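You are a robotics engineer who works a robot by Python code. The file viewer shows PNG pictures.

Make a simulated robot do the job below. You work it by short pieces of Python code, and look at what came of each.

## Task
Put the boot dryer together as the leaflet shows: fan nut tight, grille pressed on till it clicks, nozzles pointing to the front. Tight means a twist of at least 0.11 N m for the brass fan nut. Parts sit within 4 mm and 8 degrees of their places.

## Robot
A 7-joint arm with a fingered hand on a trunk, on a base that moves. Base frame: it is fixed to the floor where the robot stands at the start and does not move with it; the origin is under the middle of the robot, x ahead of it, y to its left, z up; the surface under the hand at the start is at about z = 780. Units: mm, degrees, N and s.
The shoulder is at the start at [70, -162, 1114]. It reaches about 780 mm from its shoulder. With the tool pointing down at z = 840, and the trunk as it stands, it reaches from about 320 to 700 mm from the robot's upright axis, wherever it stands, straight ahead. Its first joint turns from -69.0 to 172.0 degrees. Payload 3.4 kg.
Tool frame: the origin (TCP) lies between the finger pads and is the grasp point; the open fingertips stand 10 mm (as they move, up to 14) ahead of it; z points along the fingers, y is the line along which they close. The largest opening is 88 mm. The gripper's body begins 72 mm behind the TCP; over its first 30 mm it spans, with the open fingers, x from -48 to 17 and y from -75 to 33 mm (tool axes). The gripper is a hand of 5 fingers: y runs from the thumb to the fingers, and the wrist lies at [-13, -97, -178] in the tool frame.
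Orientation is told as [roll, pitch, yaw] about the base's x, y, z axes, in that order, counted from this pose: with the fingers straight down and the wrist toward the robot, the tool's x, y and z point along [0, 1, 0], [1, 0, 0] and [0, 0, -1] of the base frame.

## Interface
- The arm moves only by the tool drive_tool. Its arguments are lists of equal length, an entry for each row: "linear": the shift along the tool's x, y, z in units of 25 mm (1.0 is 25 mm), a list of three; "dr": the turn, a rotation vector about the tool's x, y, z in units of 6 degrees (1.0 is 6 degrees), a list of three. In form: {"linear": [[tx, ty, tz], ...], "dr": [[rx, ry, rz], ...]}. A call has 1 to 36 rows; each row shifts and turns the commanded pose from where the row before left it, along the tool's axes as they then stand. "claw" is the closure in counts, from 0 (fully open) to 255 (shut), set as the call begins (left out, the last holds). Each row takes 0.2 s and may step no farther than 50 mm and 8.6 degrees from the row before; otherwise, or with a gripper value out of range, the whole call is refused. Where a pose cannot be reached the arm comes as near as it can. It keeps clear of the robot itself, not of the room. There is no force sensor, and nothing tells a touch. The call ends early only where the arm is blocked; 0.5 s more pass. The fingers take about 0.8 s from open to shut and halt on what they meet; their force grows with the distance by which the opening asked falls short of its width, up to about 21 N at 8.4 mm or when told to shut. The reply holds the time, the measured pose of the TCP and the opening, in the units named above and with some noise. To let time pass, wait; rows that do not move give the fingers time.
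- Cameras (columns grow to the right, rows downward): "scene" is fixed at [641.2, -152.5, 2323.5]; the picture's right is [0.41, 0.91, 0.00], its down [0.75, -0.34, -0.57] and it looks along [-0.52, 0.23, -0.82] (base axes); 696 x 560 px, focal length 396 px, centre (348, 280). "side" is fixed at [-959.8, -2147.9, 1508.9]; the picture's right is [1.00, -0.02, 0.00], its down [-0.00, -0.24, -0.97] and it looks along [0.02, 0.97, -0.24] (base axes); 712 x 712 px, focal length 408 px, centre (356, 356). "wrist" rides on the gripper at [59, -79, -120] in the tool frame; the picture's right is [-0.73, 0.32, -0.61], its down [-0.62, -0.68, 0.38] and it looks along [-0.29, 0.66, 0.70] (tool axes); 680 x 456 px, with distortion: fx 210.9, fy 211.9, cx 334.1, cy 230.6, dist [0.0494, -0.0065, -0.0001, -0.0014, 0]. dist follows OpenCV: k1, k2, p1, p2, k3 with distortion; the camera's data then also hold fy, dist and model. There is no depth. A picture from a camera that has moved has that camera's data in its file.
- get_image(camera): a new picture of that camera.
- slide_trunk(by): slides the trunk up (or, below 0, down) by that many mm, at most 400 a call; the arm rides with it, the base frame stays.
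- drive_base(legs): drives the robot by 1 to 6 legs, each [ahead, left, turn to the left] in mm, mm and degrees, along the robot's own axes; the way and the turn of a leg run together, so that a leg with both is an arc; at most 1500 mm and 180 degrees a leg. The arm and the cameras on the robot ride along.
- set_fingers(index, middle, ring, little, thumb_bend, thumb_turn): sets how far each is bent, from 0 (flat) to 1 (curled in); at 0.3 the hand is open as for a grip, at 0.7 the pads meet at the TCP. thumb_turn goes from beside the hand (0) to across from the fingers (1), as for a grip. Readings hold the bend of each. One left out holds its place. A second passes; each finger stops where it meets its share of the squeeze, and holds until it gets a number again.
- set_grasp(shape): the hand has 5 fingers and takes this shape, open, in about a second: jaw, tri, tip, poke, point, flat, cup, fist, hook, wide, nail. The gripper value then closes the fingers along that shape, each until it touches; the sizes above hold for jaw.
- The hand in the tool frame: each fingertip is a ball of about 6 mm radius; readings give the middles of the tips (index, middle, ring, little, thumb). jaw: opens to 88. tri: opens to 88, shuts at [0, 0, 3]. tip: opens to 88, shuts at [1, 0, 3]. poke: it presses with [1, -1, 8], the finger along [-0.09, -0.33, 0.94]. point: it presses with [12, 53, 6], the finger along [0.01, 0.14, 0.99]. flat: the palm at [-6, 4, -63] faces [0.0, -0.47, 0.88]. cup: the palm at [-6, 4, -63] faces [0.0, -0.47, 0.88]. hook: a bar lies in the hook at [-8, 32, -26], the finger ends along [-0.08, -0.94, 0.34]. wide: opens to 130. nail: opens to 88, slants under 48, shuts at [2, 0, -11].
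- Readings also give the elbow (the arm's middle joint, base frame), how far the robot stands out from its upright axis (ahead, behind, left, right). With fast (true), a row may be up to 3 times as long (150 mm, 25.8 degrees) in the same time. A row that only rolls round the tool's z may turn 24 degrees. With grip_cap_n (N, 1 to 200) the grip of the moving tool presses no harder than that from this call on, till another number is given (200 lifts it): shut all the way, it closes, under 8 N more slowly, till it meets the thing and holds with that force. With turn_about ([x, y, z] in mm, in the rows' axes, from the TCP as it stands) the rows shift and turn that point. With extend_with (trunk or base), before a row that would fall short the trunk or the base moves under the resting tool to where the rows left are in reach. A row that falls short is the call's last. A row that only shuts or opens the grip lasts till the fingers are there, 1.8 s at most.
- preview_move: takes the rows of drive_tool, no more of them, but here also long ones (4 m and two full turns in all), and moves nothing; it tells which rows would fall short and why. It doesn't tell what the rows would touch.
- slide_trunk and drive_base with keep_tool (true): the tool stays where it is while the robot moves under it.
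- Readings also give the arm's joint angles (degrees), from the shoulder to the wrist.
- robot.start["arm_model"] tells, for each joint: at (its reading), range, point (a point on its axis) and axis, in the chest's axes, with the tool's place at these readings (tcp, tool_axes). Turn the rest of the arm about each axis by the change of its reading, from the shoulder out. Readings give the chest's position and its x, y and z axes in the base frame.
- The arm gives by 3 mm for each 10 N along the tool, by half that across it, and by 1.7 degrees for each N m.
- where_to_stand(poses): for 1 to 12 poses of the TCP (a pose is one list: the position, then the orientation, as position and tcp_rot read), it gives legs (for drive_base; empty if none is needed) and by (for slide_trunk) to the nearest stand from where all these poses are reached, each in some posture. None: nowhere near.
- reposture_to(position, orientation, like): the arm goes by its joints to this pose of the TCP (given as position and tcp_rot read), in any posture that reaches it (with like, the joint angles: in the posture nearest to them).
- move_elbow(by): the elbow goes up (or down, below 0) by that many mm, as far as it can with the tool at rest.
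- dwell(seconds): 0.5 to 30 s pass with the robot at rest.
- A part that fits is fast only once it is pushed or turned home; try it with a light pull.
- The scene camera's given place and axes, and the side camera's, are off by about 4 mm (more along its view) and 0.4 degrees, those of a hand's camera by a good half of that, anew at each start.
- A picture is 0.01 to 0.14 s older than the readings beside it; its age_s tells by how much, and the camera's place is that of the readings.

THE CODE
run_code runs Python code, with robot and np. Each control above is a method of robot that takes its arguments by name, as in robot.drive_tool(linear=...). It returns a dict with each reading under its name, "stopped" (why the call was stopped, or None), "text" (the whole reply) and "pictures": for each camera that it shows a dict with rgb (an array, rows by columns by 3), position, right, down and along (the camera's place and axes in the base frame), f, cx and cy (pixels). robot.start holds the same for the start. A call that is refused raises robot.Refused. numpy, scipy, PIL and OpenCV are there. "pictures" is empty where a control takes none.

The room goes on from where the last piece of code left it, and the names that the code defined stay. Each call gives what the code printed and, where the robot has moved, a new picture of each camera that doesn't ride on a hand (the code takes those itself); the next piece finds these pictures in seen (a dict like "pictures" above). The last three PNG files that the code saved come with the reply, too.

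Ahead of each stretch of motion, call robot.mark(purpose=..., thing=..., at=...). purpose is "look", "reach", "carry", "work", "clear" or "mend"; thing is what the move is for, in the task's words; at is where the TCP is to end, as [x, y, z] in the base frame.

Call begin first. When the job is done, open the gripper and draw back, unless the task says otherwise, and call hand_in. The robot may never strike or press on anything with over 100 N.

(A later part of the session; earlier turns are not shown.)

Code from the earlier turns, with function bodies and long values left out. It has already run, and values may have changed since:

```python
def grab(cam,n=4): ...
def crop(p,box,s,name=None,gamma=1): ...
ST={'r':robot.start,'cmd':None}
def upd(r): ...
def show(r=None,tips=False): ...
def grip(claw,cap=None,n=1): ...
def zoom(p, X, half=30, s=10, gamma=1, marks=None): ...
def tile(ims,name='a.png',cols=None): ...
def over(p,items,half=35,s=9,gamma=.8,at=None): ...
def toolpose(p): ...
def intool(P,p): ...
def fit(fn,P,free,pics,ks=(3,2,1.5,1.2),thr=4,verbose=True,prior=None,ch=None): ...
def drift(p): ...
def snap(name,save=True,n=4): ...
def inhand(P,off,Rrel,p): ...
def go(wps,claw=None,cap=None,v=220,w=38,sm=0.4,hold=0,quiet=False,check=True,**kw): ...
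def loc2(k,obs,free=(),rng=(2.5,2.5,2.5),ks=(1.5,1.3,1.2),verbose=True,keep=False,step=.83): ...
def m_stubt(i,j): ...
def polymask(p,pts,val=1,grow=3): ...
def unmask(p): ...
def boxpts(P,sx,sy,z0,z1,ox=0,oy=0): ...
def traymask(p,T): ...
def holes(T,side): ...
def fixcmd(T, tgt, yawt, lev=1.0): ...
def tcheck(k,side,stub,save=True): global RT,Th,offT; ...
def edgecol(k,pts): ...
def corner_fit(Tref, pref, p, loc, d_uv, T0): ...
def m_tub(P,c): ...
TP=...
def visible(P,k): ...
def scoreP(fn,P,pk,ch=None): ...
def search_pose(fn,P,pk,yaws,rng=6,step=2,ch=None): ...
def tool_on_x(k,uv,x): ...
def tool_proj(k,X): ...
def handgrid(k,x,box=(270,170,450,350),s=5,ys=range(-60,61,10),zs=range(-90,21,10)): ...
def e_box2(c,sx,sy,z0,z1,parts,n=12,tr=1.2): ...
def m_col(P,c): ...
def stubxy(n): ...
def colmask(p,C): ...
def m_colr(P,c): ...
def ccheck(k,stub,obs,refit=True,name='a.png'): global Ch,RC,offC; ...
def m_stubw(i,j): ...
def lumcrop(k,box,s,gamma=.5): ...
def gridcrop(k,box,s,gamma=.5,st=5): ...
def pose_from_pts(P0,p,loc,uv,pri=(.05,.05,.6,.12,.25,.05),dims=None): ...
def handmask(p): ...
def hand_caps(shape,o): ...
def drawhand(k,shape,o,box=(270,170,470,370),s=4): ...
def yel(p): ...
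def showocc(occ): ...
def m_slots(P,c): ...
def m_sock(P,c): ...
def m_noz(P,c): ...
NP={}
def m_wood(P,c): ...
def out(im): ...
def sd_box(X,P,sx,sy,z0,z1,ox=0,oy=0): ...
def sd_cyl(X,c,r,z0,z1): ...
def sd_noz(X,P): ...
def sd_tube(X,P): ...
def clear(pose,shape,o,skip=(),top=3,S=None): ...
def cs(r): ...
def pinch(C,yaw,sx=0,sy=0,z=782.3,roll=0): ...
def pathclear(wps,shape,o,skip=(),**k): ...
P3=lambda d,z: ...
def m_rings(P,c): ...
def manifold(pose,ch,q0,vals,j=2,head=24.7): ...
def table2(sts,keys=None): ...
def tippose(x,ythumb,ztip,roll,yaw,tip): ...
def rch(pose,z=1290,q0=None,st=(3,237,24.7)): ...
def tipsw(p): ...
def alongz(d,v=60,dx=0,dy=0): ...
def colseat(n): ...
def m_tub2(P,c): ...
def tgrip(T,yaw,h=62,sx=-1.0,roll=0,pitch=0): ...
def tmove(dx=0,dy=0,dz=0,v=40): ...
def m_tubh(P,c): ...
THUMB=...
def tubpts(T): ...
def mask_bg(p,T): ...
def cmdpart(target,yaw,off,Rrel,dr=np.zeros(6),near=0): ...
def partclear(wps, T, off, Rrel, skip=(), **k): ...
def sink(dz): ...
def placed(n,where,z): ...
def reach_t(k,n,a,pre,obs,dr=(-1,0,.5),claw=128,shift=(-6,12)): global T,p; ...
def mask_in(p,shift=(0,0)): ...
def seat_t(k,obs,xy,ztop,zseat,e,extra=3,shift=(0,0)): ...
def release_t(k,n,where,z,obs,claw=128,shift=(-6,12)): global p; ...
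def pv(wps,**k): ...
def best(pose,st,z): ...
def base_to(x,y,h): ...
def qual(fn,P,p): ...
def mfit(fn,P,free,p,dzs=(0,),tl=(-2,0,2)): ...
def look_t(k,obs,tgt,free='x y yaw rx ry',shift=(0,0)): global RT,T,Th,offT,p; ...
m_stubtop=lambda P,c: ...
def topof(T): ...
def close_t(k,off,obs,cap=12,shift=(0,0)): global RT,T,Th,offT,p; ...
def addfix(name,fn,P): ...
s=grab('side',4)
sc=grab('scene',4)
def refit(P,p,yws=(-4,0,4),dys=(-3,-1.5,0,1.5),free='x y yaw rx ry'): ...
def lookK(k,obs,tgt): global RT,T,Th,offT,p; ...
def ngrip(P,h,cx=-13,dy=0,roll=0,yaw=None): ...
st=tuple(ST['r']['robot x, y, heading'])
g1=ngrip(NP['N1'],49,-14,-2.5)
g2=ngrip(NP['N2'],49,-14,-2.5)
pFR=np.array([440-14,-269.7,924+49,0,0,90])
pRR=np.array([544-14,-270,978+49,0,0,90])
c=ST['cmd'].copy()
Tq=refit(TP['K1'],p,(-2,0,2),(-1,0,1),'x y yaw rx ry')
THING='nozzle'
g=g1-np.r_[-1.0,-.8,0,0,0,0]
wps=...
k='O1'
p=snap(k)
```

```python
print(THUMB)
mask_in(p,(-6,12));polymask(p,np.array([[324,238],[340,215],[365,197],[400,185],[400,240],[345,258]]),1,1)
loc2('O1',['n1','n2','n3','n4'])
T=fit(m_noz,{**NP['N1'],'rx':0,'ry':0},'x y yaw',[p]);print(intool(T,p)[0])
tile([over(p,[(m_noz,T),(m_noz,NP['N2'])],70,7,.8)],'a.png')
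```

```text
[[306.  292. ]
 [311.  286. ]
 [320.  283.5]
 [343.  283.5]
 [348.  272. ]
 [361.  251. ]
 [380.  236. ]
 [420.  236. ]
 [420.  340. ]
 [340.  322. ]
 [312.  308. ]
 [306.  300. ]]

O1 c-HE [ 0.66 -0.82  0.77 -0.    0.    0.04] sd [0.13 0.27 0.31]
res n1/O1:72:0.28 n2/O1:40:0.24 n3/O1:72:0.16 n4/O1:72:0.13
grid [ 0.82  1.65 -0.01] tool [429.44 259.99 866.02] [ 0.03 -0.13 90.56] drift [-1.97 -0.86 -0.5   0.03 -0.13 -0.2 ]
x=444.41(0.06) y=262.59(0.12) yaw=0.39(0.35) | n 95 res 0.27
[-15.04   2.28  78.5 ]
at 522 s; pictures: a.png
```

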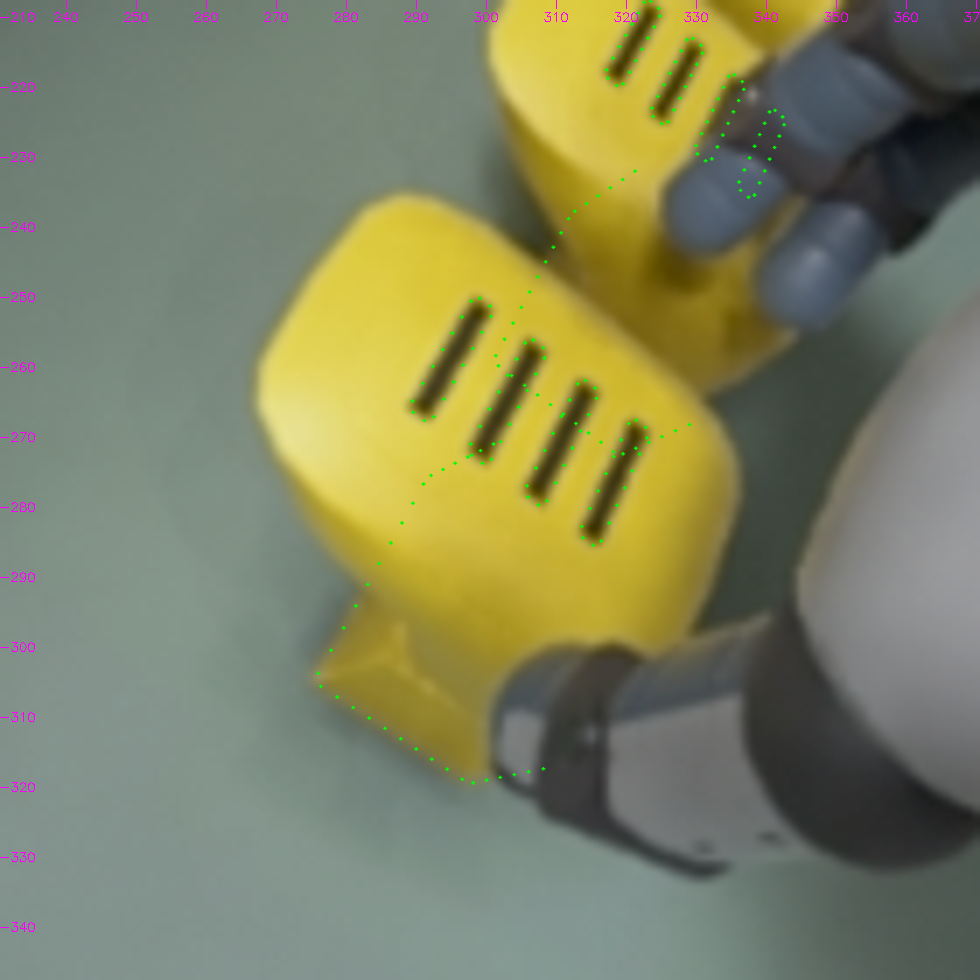

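```python
dr=drift(p);g=ngrip(T,49,-14.3,-2.0);g[5]=90.7;g[:3]-=dr[:3]*[.8,.8,1];print(g)
go([(*(g+[0,0,17,0,0,0]),50),(*g,40)]);show(tips=True)
k='O2';p=snap(k,False)
def nmask(p,sh=(-6,12)):
    mask_in(p,sh);polymask(p,np.array([[324,238],[340,215],[365,197],[400,185],[400,240],[345,258]]),1,1)
nmask(p);loc2(k,['n3','n4'])
T=fit(m_noz,{**T},'x y yaw',[p]);print(intool(T,p)[0])
T2=fit(m_slots,{**NP['N2']},'x y',[p])
tile([over(p,[(m_noz,T),(m_noz,NP['N2'])],75,7,.8)],'a.png')
```

```text
[431.7  261.18 837.02   0.     0.    90.7 ]
t 523.5 pos [432.1, 262.5, 841.8] rot [-0.1, -0.7, 90.7] open 44.8 stop None q [70.1, 16.5, -126.2, 77.5, 56.2, -9.4, 22.8] chest [25.3, 53.4, 1320.9]
  cmd [431.7  261.18 837.02   0.     0.    90.7 ] meas-cmd [ 0.4   1.32  4.78 -0.1  -0.7   0.  ]
t 523.5 pos [432.1, 262.5, 841.8] rot [-0.1, -0.7, 90.7] open 44.8 stop None q [70.1, 16.5, -126.2, 77.5, 56.2, -9.4, 22.8] chest [25.3, 53.4, 1320.9]
  cmd [431.7  261.18 837.02   0.     0.    90.7 ] meas-cmd [ 0.4   1.32  4.78 -0.1  -0.7   0.  ]
  tips [[7.9, 28.5, 3.1], [-6.8, 25.9, 3.0], [-19.9, -5.7, -45.6], [-30.8, -6.8, -52.2], [-0.2, -29.8, 1.6]] bend [0.49, 0.52, 0.95, 0.96, 0.5, 1.0]

O2 c-HE [-0.18 -0.67  1.06  0.02 -0.    0.  ] sd [0.2  0.57 0.34]
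res n3/O2:72:0.18 n4/O2:72:0.13
grid [-0.01  1.65  0.82] tool [431.4  262.21 841.03] [-0.19 -0.8  90.58] drift [-0.3   1.03  4.01 -0.19 -0.8  -0.12]
x=444.40(0.05) y=262.65(0.15) yaw=0.82(0.36) | n 88 res 0.23
[-12.83  -0.43  53.55]
x=444.24(0.10) y=319.01(0.31) | n 37 res 0.28
at 524 s; pictures: scene, side, a.png
```

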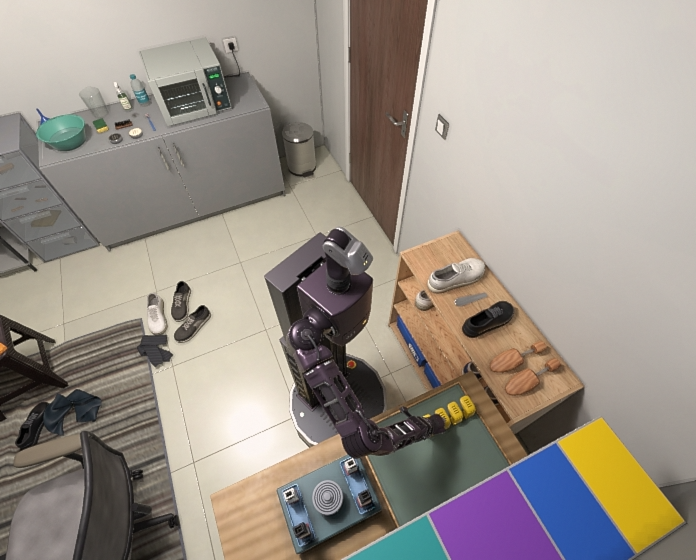

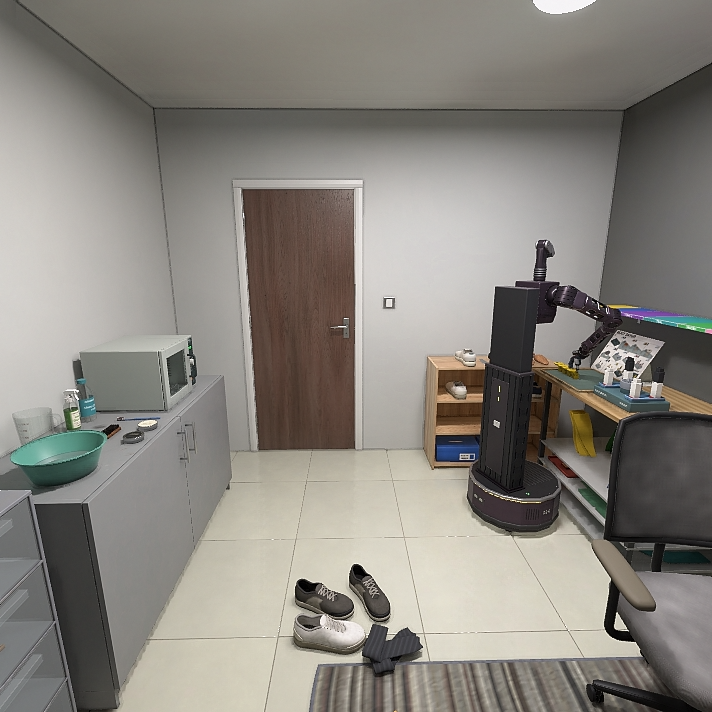

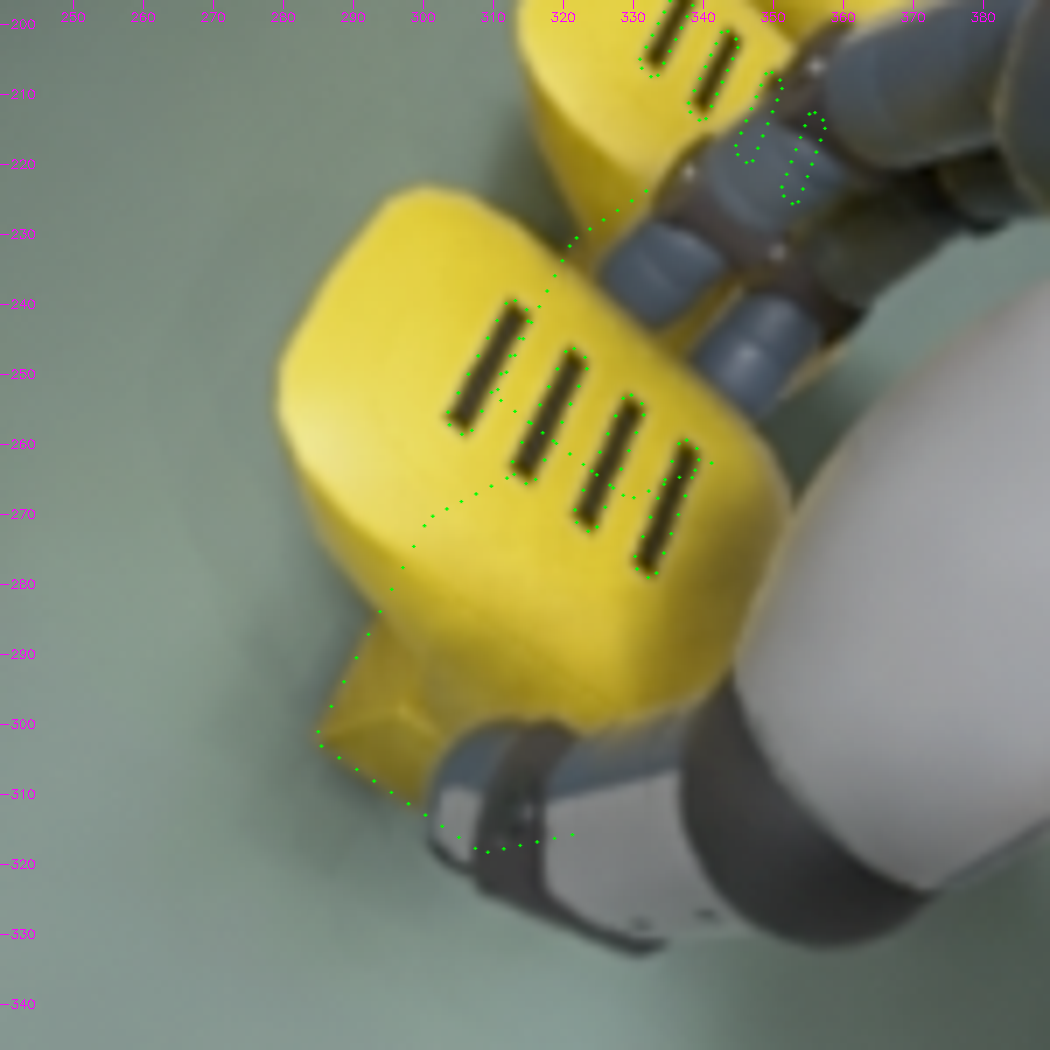

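```python
c=ST['cmd'].copy()
go([(*(c+[-.3,-1.5,3,0,0,0]),15),(*(c+[-.5,-3.0,2.5,0,0,0]),15),(*(c+[-.5,-3.0,0,0,0,0]),15)]);show(tips=True)
k='O3';p=snap(k,False)
nmask(p);loc2(k,['n3','n4'])
T=fit(m_noz,{**T},'x y yaw',[p]);print(intool(T,p)[0])
Tt=fit(m_noz,{**T},'x y yaw rx ry',[p])
T2=fit(m_slots,{**NP['N2']},'x y',[p])
tile([over(p,[(m_noz,T),(m_noz,NP['N2'])],75,7,.8)],'a.png')
```

```text
t 525.0 pos [431.4, 258.0, 839.4] rot [-0.2, -1.0, 90.6] open 46.7 stop None q [69.6, 17.3, -125.5, 78.0, 55.3, -9.6, 22.7] chest [25.2, 53.3, 1320.8]
  cmd [431.2  258.18 837.02   0.     0.    90.7 ] meas-cmd [ 0.2  -0.18  2.38 -0.2  -1.   -0.1 ]
t 525.0 pos [431.4, 258.0, 839.4] rot [-0.2, -1.0, 90.6] open 46.7 stop None q [69.6, 17.3, -125.5, 78.0, 55.3, -9.6, 22.7] chest [25.2, 53.3, 1320.8]
  cmd [431.2  258.18 837.02   0.     0.    90.7 ] meas-cmd [ 0.2  -0.18  2.38 -0.2  -1.   -0.1 ]
  tips [[7.2, 29.8, 3.2], [-7.2, 30.3, 3.3], [-19.9, -5.7, -45.6], [-30.8, -6.8, -52.2], [-0.3, -30.3, 1.7]] bend [0.48, 0.48, 0.95, 0.96, 0.5, 1.0]

O3 c-HE [ 0.4   0.21 -0.15  0.    0.   -0.02] sd [0.2  0.57 0.34]
res n3/O3:72:0.14 n4/O3:72:0.13
grid [ 0.82  1.65 -0.84] tool [430.79 258.16 840.18] [-0.24 -1.02 90.53] drift [-0.4  -0.02  3.16 -0.24 -1.02 -0.17]
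x=444.21(0.05) y=262.14(0.15) yaw=1.14(0.36) | n 86 res 0.23
[-13.23   2.93  52.78]
x=444.39(0.17) y=262.17(0.21) yaw=0.97(0.39) rx=0.05(0.23) ry=-0.16(0.15) | n 88 res 0.22
x=444.15(0.08) y=318.61(0.19) | n 40 res 0.21
at 525 s; pictures: scene, side, a.png
```

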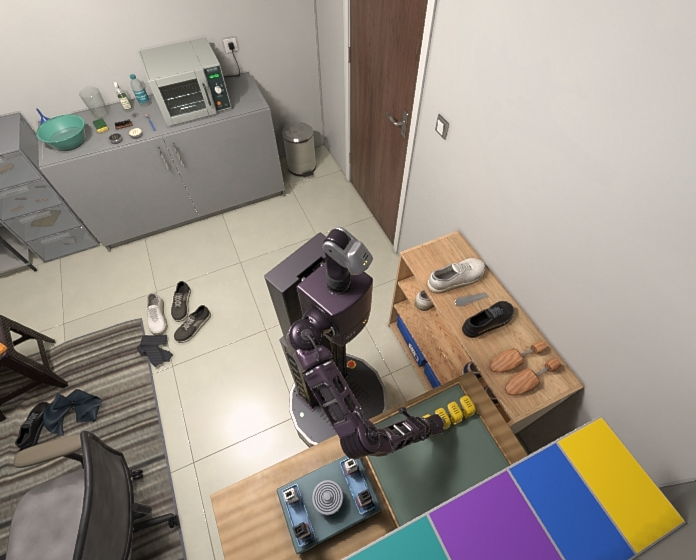

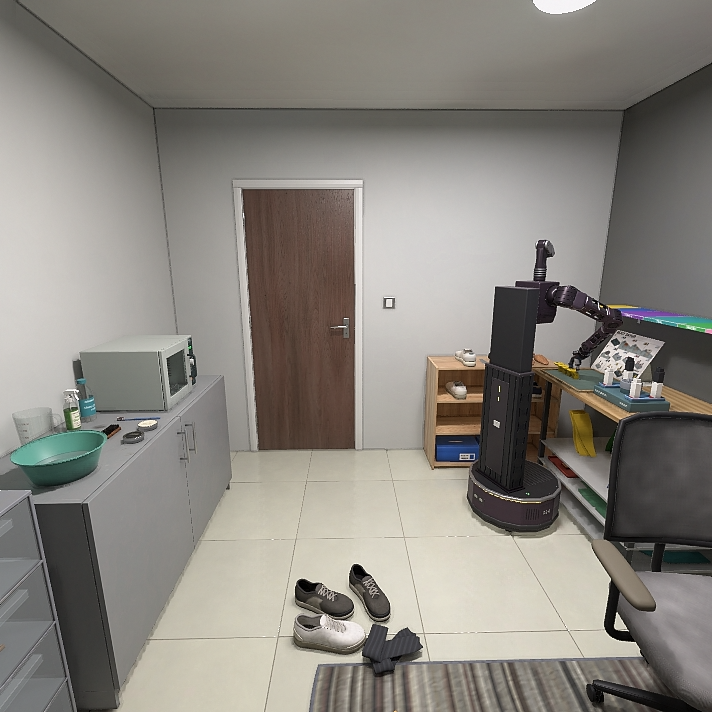

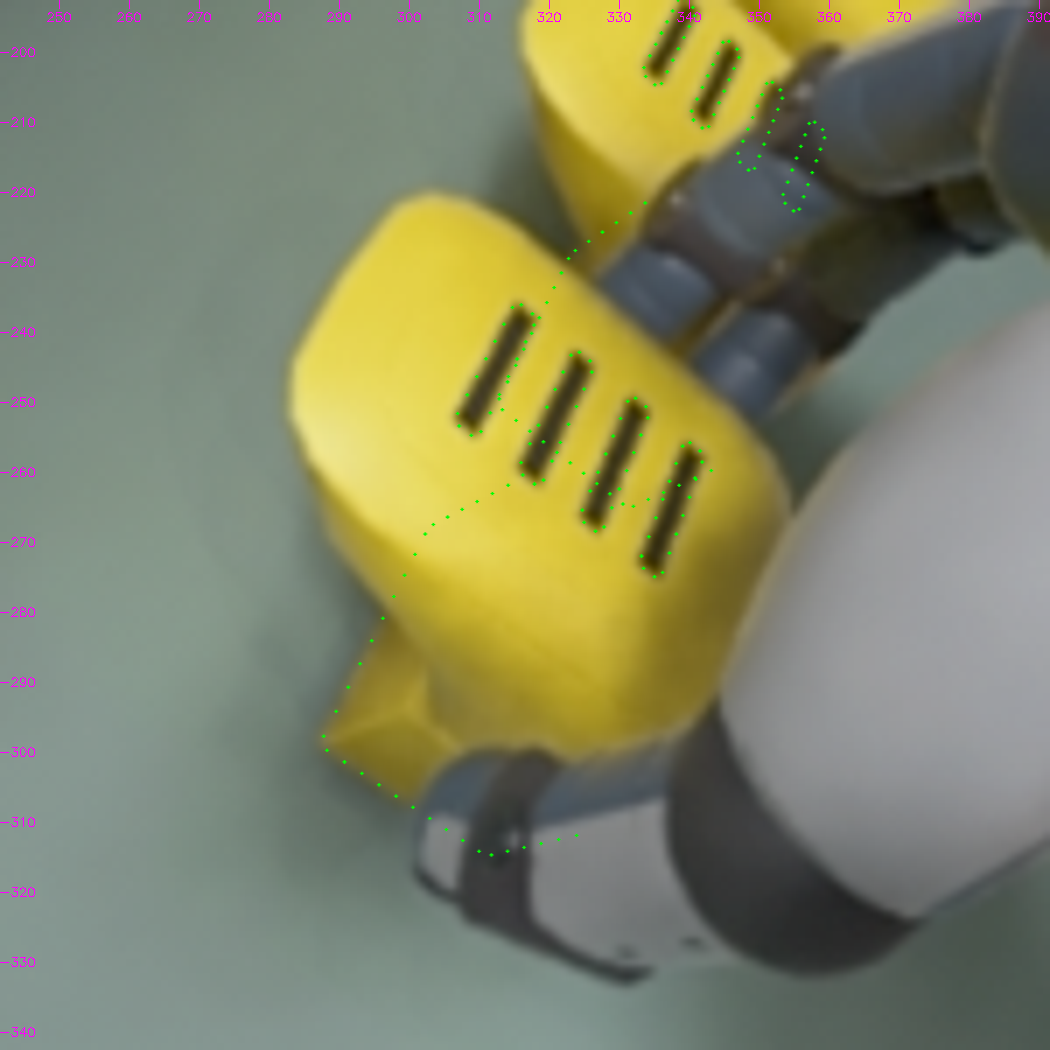

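```python
grip(255,cap=5,n=6)
k='O4';p=snap(k,False)
nmask(p,(-3,6));loc2(k,['n3','n4'])
def nfit(P,p,free='x y yaw rx ry',fn=None,dys=(-3,-1.5,0,1.5),yws=(-3,0,3),dxs=(0,)):
    fn=fn or m_noz;o=[];R=toolpose(p)[1]
    for yw in yws:
      for dx in dxs:
        for dy in dys:
            d=R@[dx,dy,0]
            Q=fit(fn,{**P,'x':P['x']+d[0],'y':P['y']+d[1],'yaw':P['yaw']+yw},free,[p],ks=(2,1.5,1.2),verbose=False);o.append((qual(fn,Q,p),Q))
    o.sort(key=lambda a:-a[0]);print([round(a[0]) for a in o[:8]]);return fit(fn,o[0][1],free,[p],ks=(1.2,))
T=nfit({**T,'rx':0,'ry':0},p);print(intool(T,p)[0])
T2=fit(m_slots,{**NP['N2']},'x y',[p])
tile([over(p,[(m_noz,T),(m_noz,NP['N2'])],75,7,.8)],'a.png')
```

```text
t 527.0 pos [429.9, 259.5, 840.2] rot [-0.2, -0.9, 90.7] open 38.0 stop None q [69.7, 17.2, -125.6, 77.9, 55.5, -9.6, 22.7] chest [26.0, 54.5, 1321.0]
  cmd [431.2  258.18 837.02   0.     0.    90.7 ] meas-cmd [-1.3   1.32  3.18 -0.2  -0.9   0.  ]
  tips [[7.1, 27.4, 3.0], [-7.8, 25.6, 3.6], [-20.3, -4.2, -52.7], [-29.7, -6.4, -57.1], [0.2, -23.2, 1.7]] bend [0.51, 0.52, 1.0, 1.0, 0.54, 1.0]

O4 c-HE [-0.58 -0.38  0.59  0.02  0.    0.  ] sd [0.2  0.57 0.34]
res n3/O4:72:0.17 n4/O4:72:0.13
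grid [-0.84 -0.01  0.82] tool [430.72 258.94 840.51] [-0.24 -0.94 90.63] drift [-0.48  0.76  3.49 -0.24 -0.94 -0.07]
[68, 68, 68, 68, 68, 68, 59, 59]
x=444.57(0.20) y=262.90(0.18) yaw=0.89(0.39) rx=2.10(0.22) ry=-0.10(0.17) | n 89 res 0.22
[-13.67   2.94  53.1 ]
x=444.06(0.08) y=318.62(0.22) | n 37 res 0.22
at 527 s; pictures: scene, side, a.png
```

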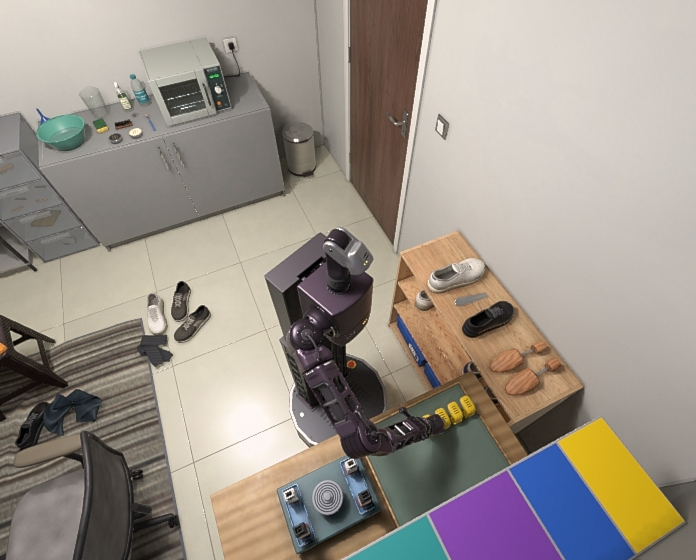

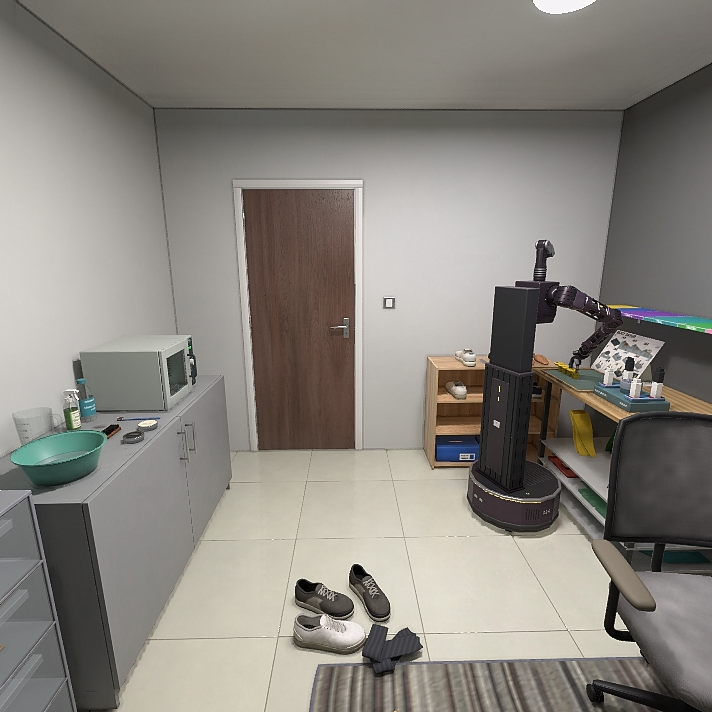

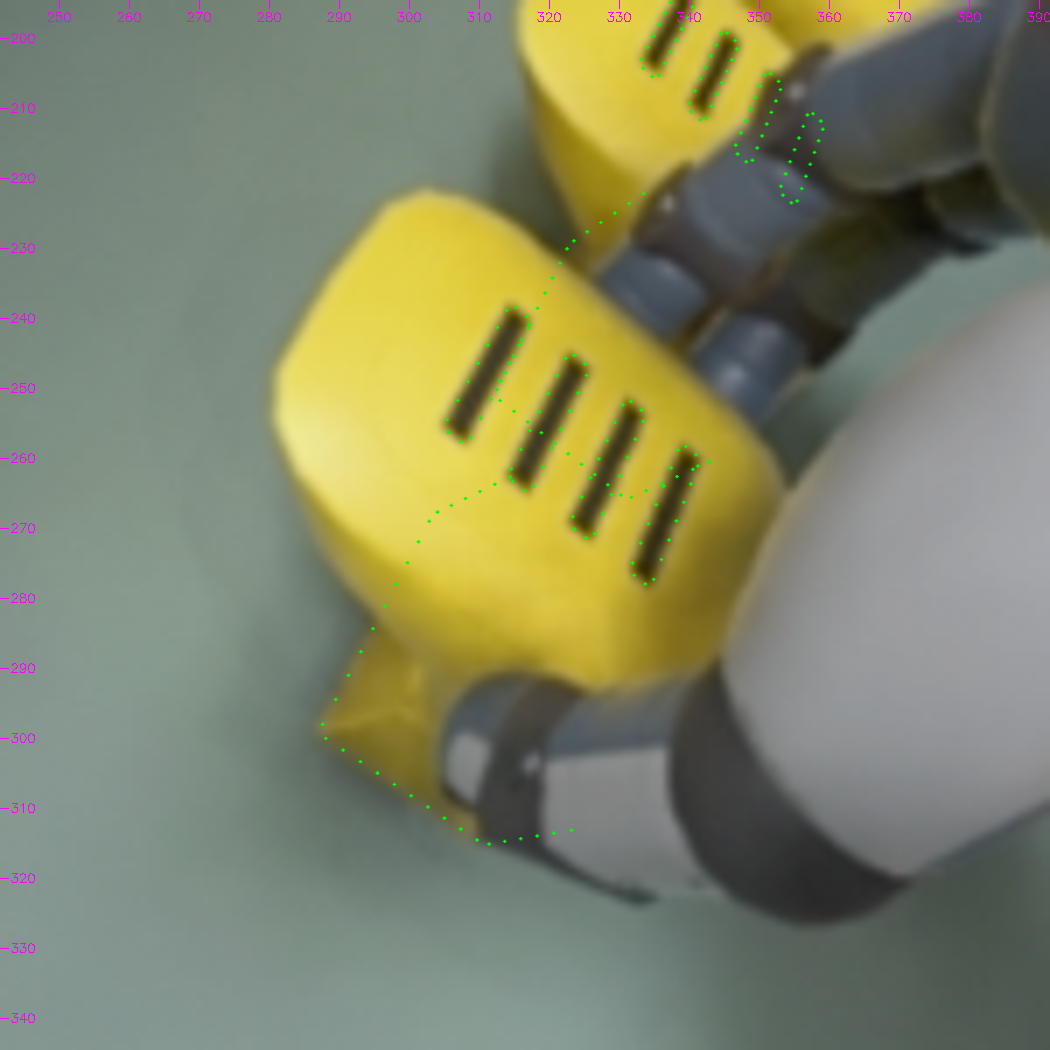

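```python
Th=dict(T);offT,RT=intool(T,p)
c=ST['cmd'].copy();print(pv([(*(c+[0,0,-6,0,0,0]),20)]))
go([(*(c+[0,-1,4.2,0,0,0]),20),(*(c+[0,-7,4.2,0,0,0]),25)]);show(tips=True)
k='O5';p=snap(k,False)
nmask(p,(-3,6));loc2(k,['n3','n4'])
T=inhand(Th,offT,RT,p);T=nfit(T,p,dys=(-1.5,0,1.5));print(T['z']-787.52,intool(T,p)[0]);Tz=fit(m_noz,T,'x y z yaw rx ry',[p])
T2=fit(m_slots,{**NP['N2']},'x y',[p])
tile([over(p,[(m_noz,T),(m_noz,NP['N2'])],75,7,.8)],'a.png')
```

```text
every row is in reach
t 528.5 pos [430.4, 253.1, 842.2] rot [-0.1, -0.3, 90.7] open 37.0 stop None q [70.0, 18.5, -125.3, 79.8, 54.9, -10.5, 22.8] chest [26.5, 54.5, 1321.6]
  cmd [431.2  251.18 841.22   0.     0.    90.7 ] meas-cmd [-0.8   1.92  0.98 -0.1  -0.3   0.  ]
t 528.5 pos [430.4, 253.1, 842.2] rot [-0.1, -0.3, 90.7] open 37.0 stop None q [70.0, 18.5, -125.3, 79.8, 54.9, -10.5, 22.8] chest [26.5, 54.5, 1321.6]
  cmd [431.2  251.18 841.22   0.     0.    90.7 ] meas-cmd [-0.8   1.92  0.98 -0.1  -0.3   0.  ]
  tips [[7.1, 27.4, 3.0], [-7.4, 25.4, 2.7], [-20.8, -4.1, -54.4], [-31.8, -5.4, -58.0], [0.0, -22.6, 2.8]] bend [0.51, 0.52, 1.0, 1.0, 0.56, 1.0]

O5 c-HE [-0.46  0.64 -0.58 -0.    0.    0.01] sd [0.21 0.58 0.34]
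res n3/O5:72:0.18 n4/O5:72:0.19
grid [-0.84 -1.67 -0.01] tool [430.05 254.18 843.02] [-0.07 -0.41 90.59] drift [-1.15  3.    1.8  -0.07 -0.41 -0.11]
[65, 64, 62, 60, 60, 60, 53, 52]
x=443.76(0.24) y=261.11(0.22) yaw=0.86(0.45) rx=5.51(0.26) ry=-0.21(0.20) | n 88 res 0.26
2.4368239001989878 [-13.71   6.41  53.13]
x=444.07(0.24) y=261.47(0.25) z=789.06(0.45) yaw=0.78(0.33) rx=5.31(0.22) ry=-0.16(0.16) | n 89 res 0.20
x=444.39(0.09) y=317.36(0.22) | n 40 res 0.24
at 529 s; pictures: scene, side, a.png
```

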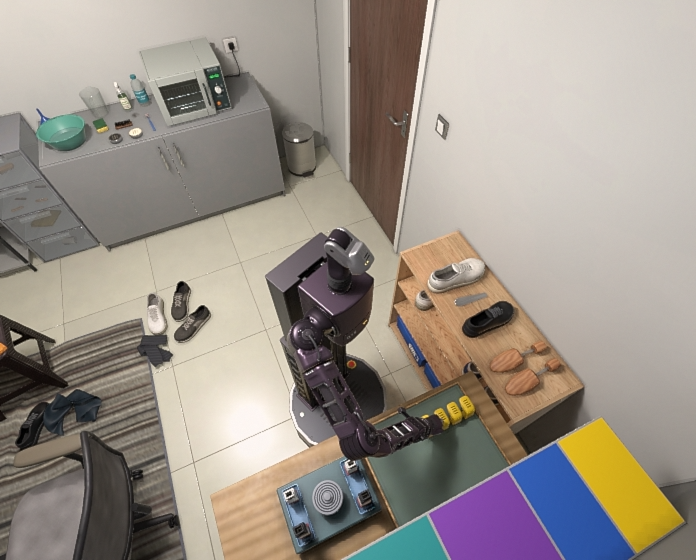

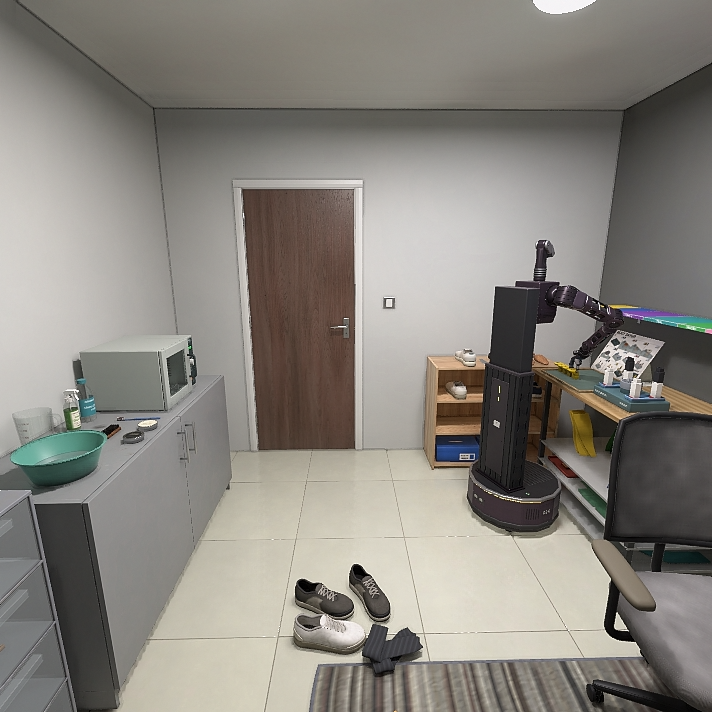

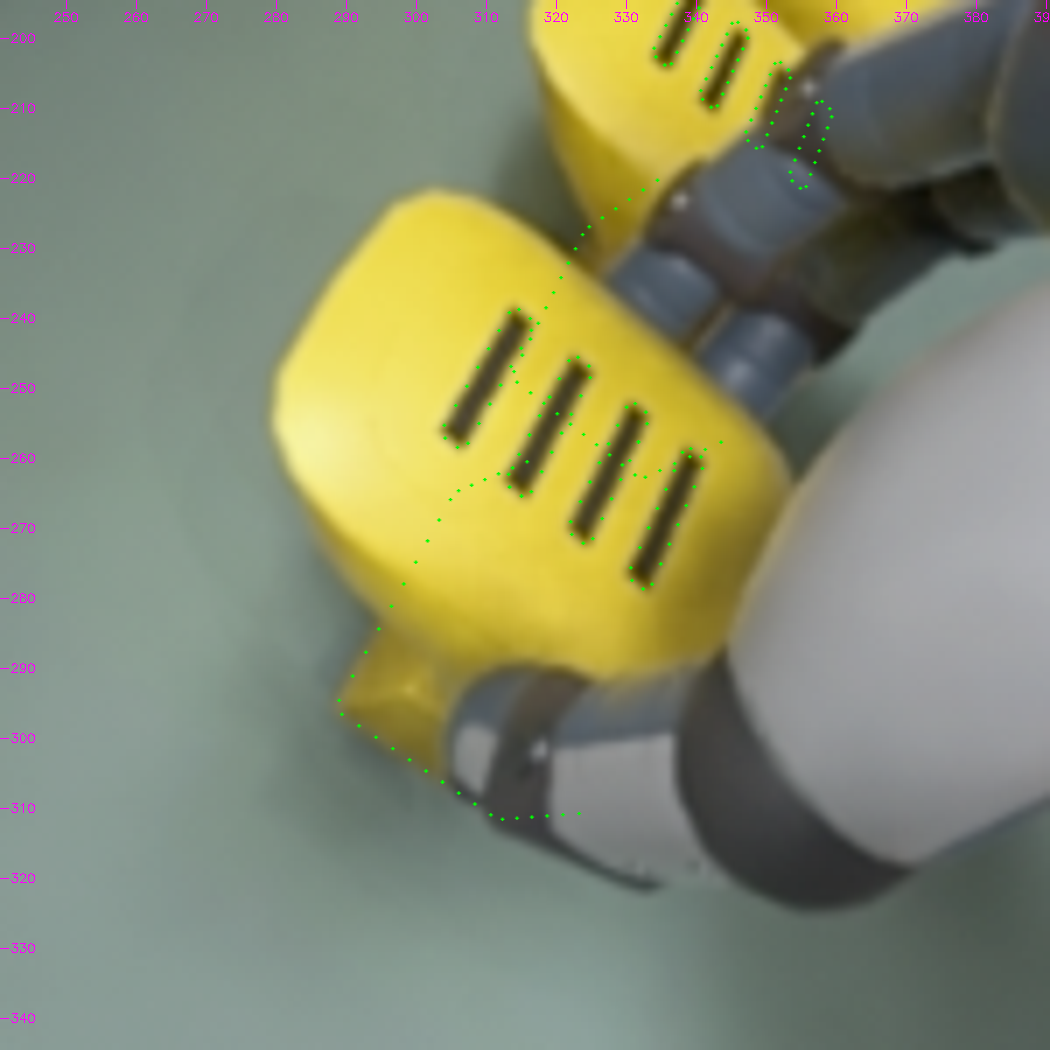

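```python
Th=dict(Tz);offT,RT=intool(Tz,p)
c=ST['cmd'].copy()
robot.mark(purpose='mend',thing=THING,at=[float(v) for v in c[:3]+[0,-8,0]])
go([(*(c+[0,1,6,0,0,0]),25),(*(c+[0,-8,6,0,0,0]),35)]);show(tips=True)
k='O6';p=snap(k,False)
nmask(p,(-3,6));loc2(k,['n2','n3','n4'])
T=inhand(Th,offT,RT,p);T=nfit(T,p,dys=(-3,-1.5,0,1.5));print(T['z']-787.52,intool(T,p)[0]);Tz=fit(m_noz,T,'x y z yaw rx ry',[p])
tile([over(p,[(m_noz,T),(m_noz,NP['N2'])],75,7,.8)],'a.png')
```

```text
t 529.8 pos [430.8, 244.7, 847.3] rot [-0.1, -0.2, 90.8] open 37.1 stop None q [70.4, 20.4, -124.7, 82.1, 54.0, -11.5, 22.8] chest [26.8, 54.4, 1321.6]
  cmd [431.2  243.18 847.22   0.     0.    90.7 ] meas-cmd [-0.4   1.52  0.08 -0.1  -0.2   0.1 ]
t 529.8 pos [430.8, 244.7, 847.3] rot [-0.1, -0.2, 90.8] open 37.1 stop None q [70.4, 20.4, -124.7, 82.1, 54.0, -11.5, 22.8] chest [26.8, 54.4, 1321.6]
  cmd [431.2  243.18 847.22   0.     0.    90.7 ] meas-cmd [-0.4   1.52  0.08 -0.1  -0.2   0.1 ]
  tips [[7.1, 27.4, 3.0], [-7.0, 27.0, 2.9], [-20.8, -4.1, -54.4], [-31.8, -5.4, -58.0], [-0.2, -20.7, 2.5]] bend [0.51, 0.51, 1.0, 1.0, 0.55, 1.0]

O6 c-HE [-0.25  1.49 -2.42 -0.08  0.01  0.08] sd [0.2  0.57 0.37]
res n2/O6:33:1.04 n3/O6:70:0.40 n4/O6:72:0.39
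grid [-0.84 -2.5  -2.5 ] tool [430.81 246.57 850.36] [-0.03 -0.32 90.6 ] drift [-0.39  3.39  3.14 -0.03 -0.32 -0.1 ]
[36, 34, 30, 29, 27, 25, 24, 23]
x=444.91(0.97) y=253.13(0.46) yaw=0.98(1.22) rx=6.19(0.61) ry=-1.54(0.83) | n 85 res 0.54
8.855061171883676 [-14.15   6.11  54.02]
x=443.94(0.31) y=254.83(0.26) z=791.89(0.51) yaw=1.35(0.38) rx=5.47(0.22) ry=0.80(0.20) | n 89 res 0.21
at 530 s; pictures: scene, side, a.png
```

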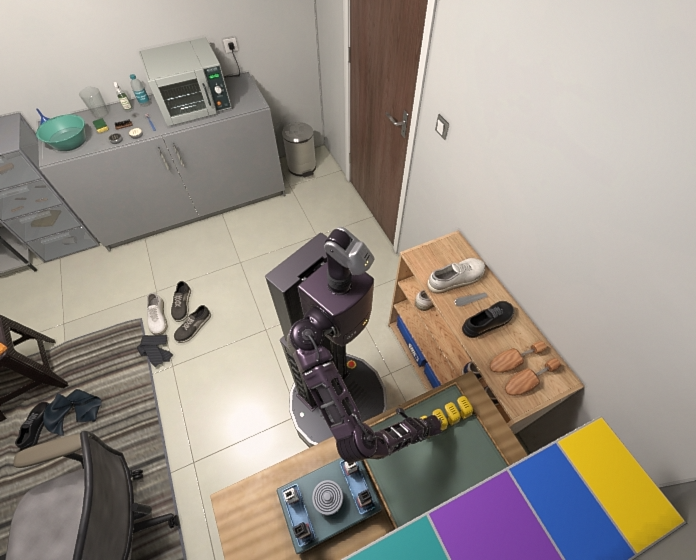

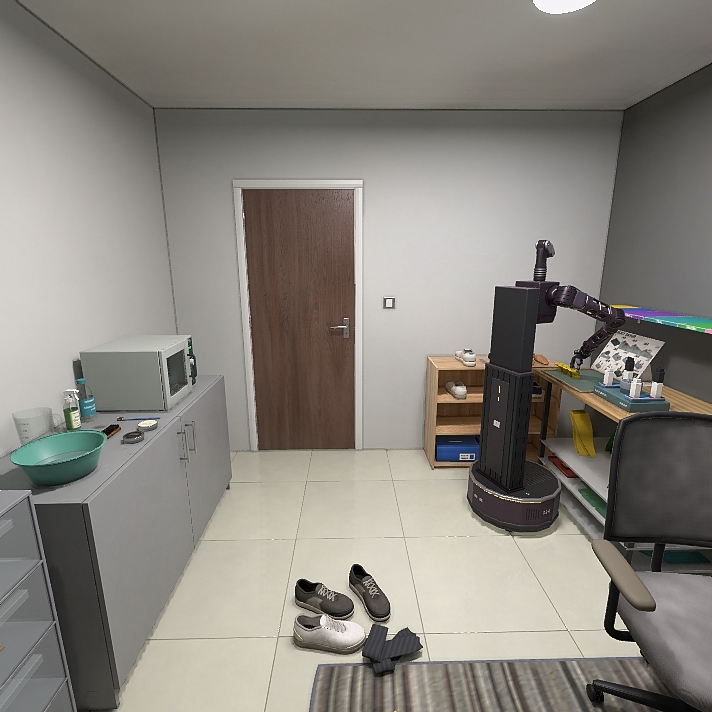

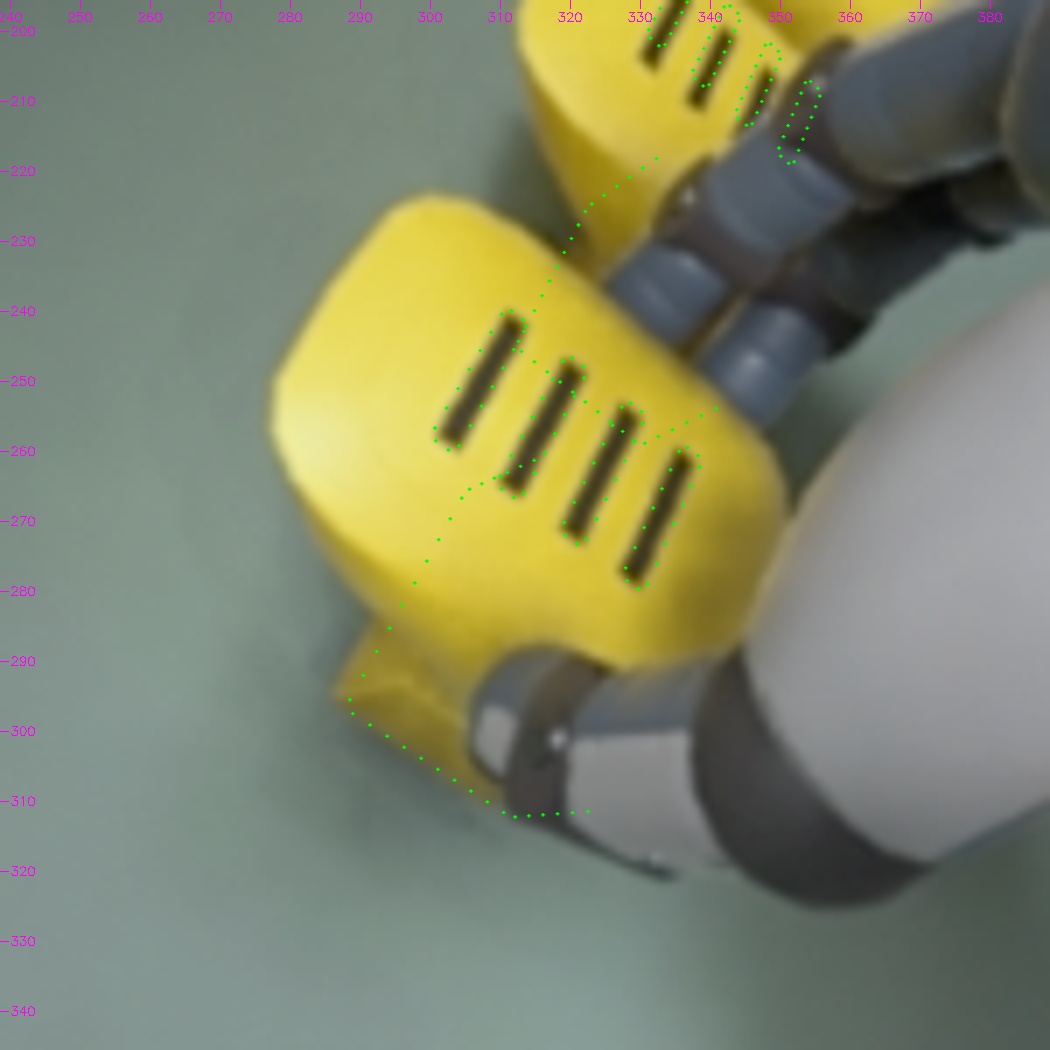

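```python
sc2=grab('scene',6);s2=grab('side',6)
tile([zoom(sc,[447,415],35,12,.8,[]),zoom(sc2,[447,415],35,12,.8,[])],'a.png')
tile([zoom(s,[566,368],22,18,.8,[]),zoom(s2,[566,368],22,18,.8,[])],'b.png')
crop(p,(0,0,680,456),2,'w.png',.85)
```

```text
at 530 s; pictures: a.png, b.png, w.png
```

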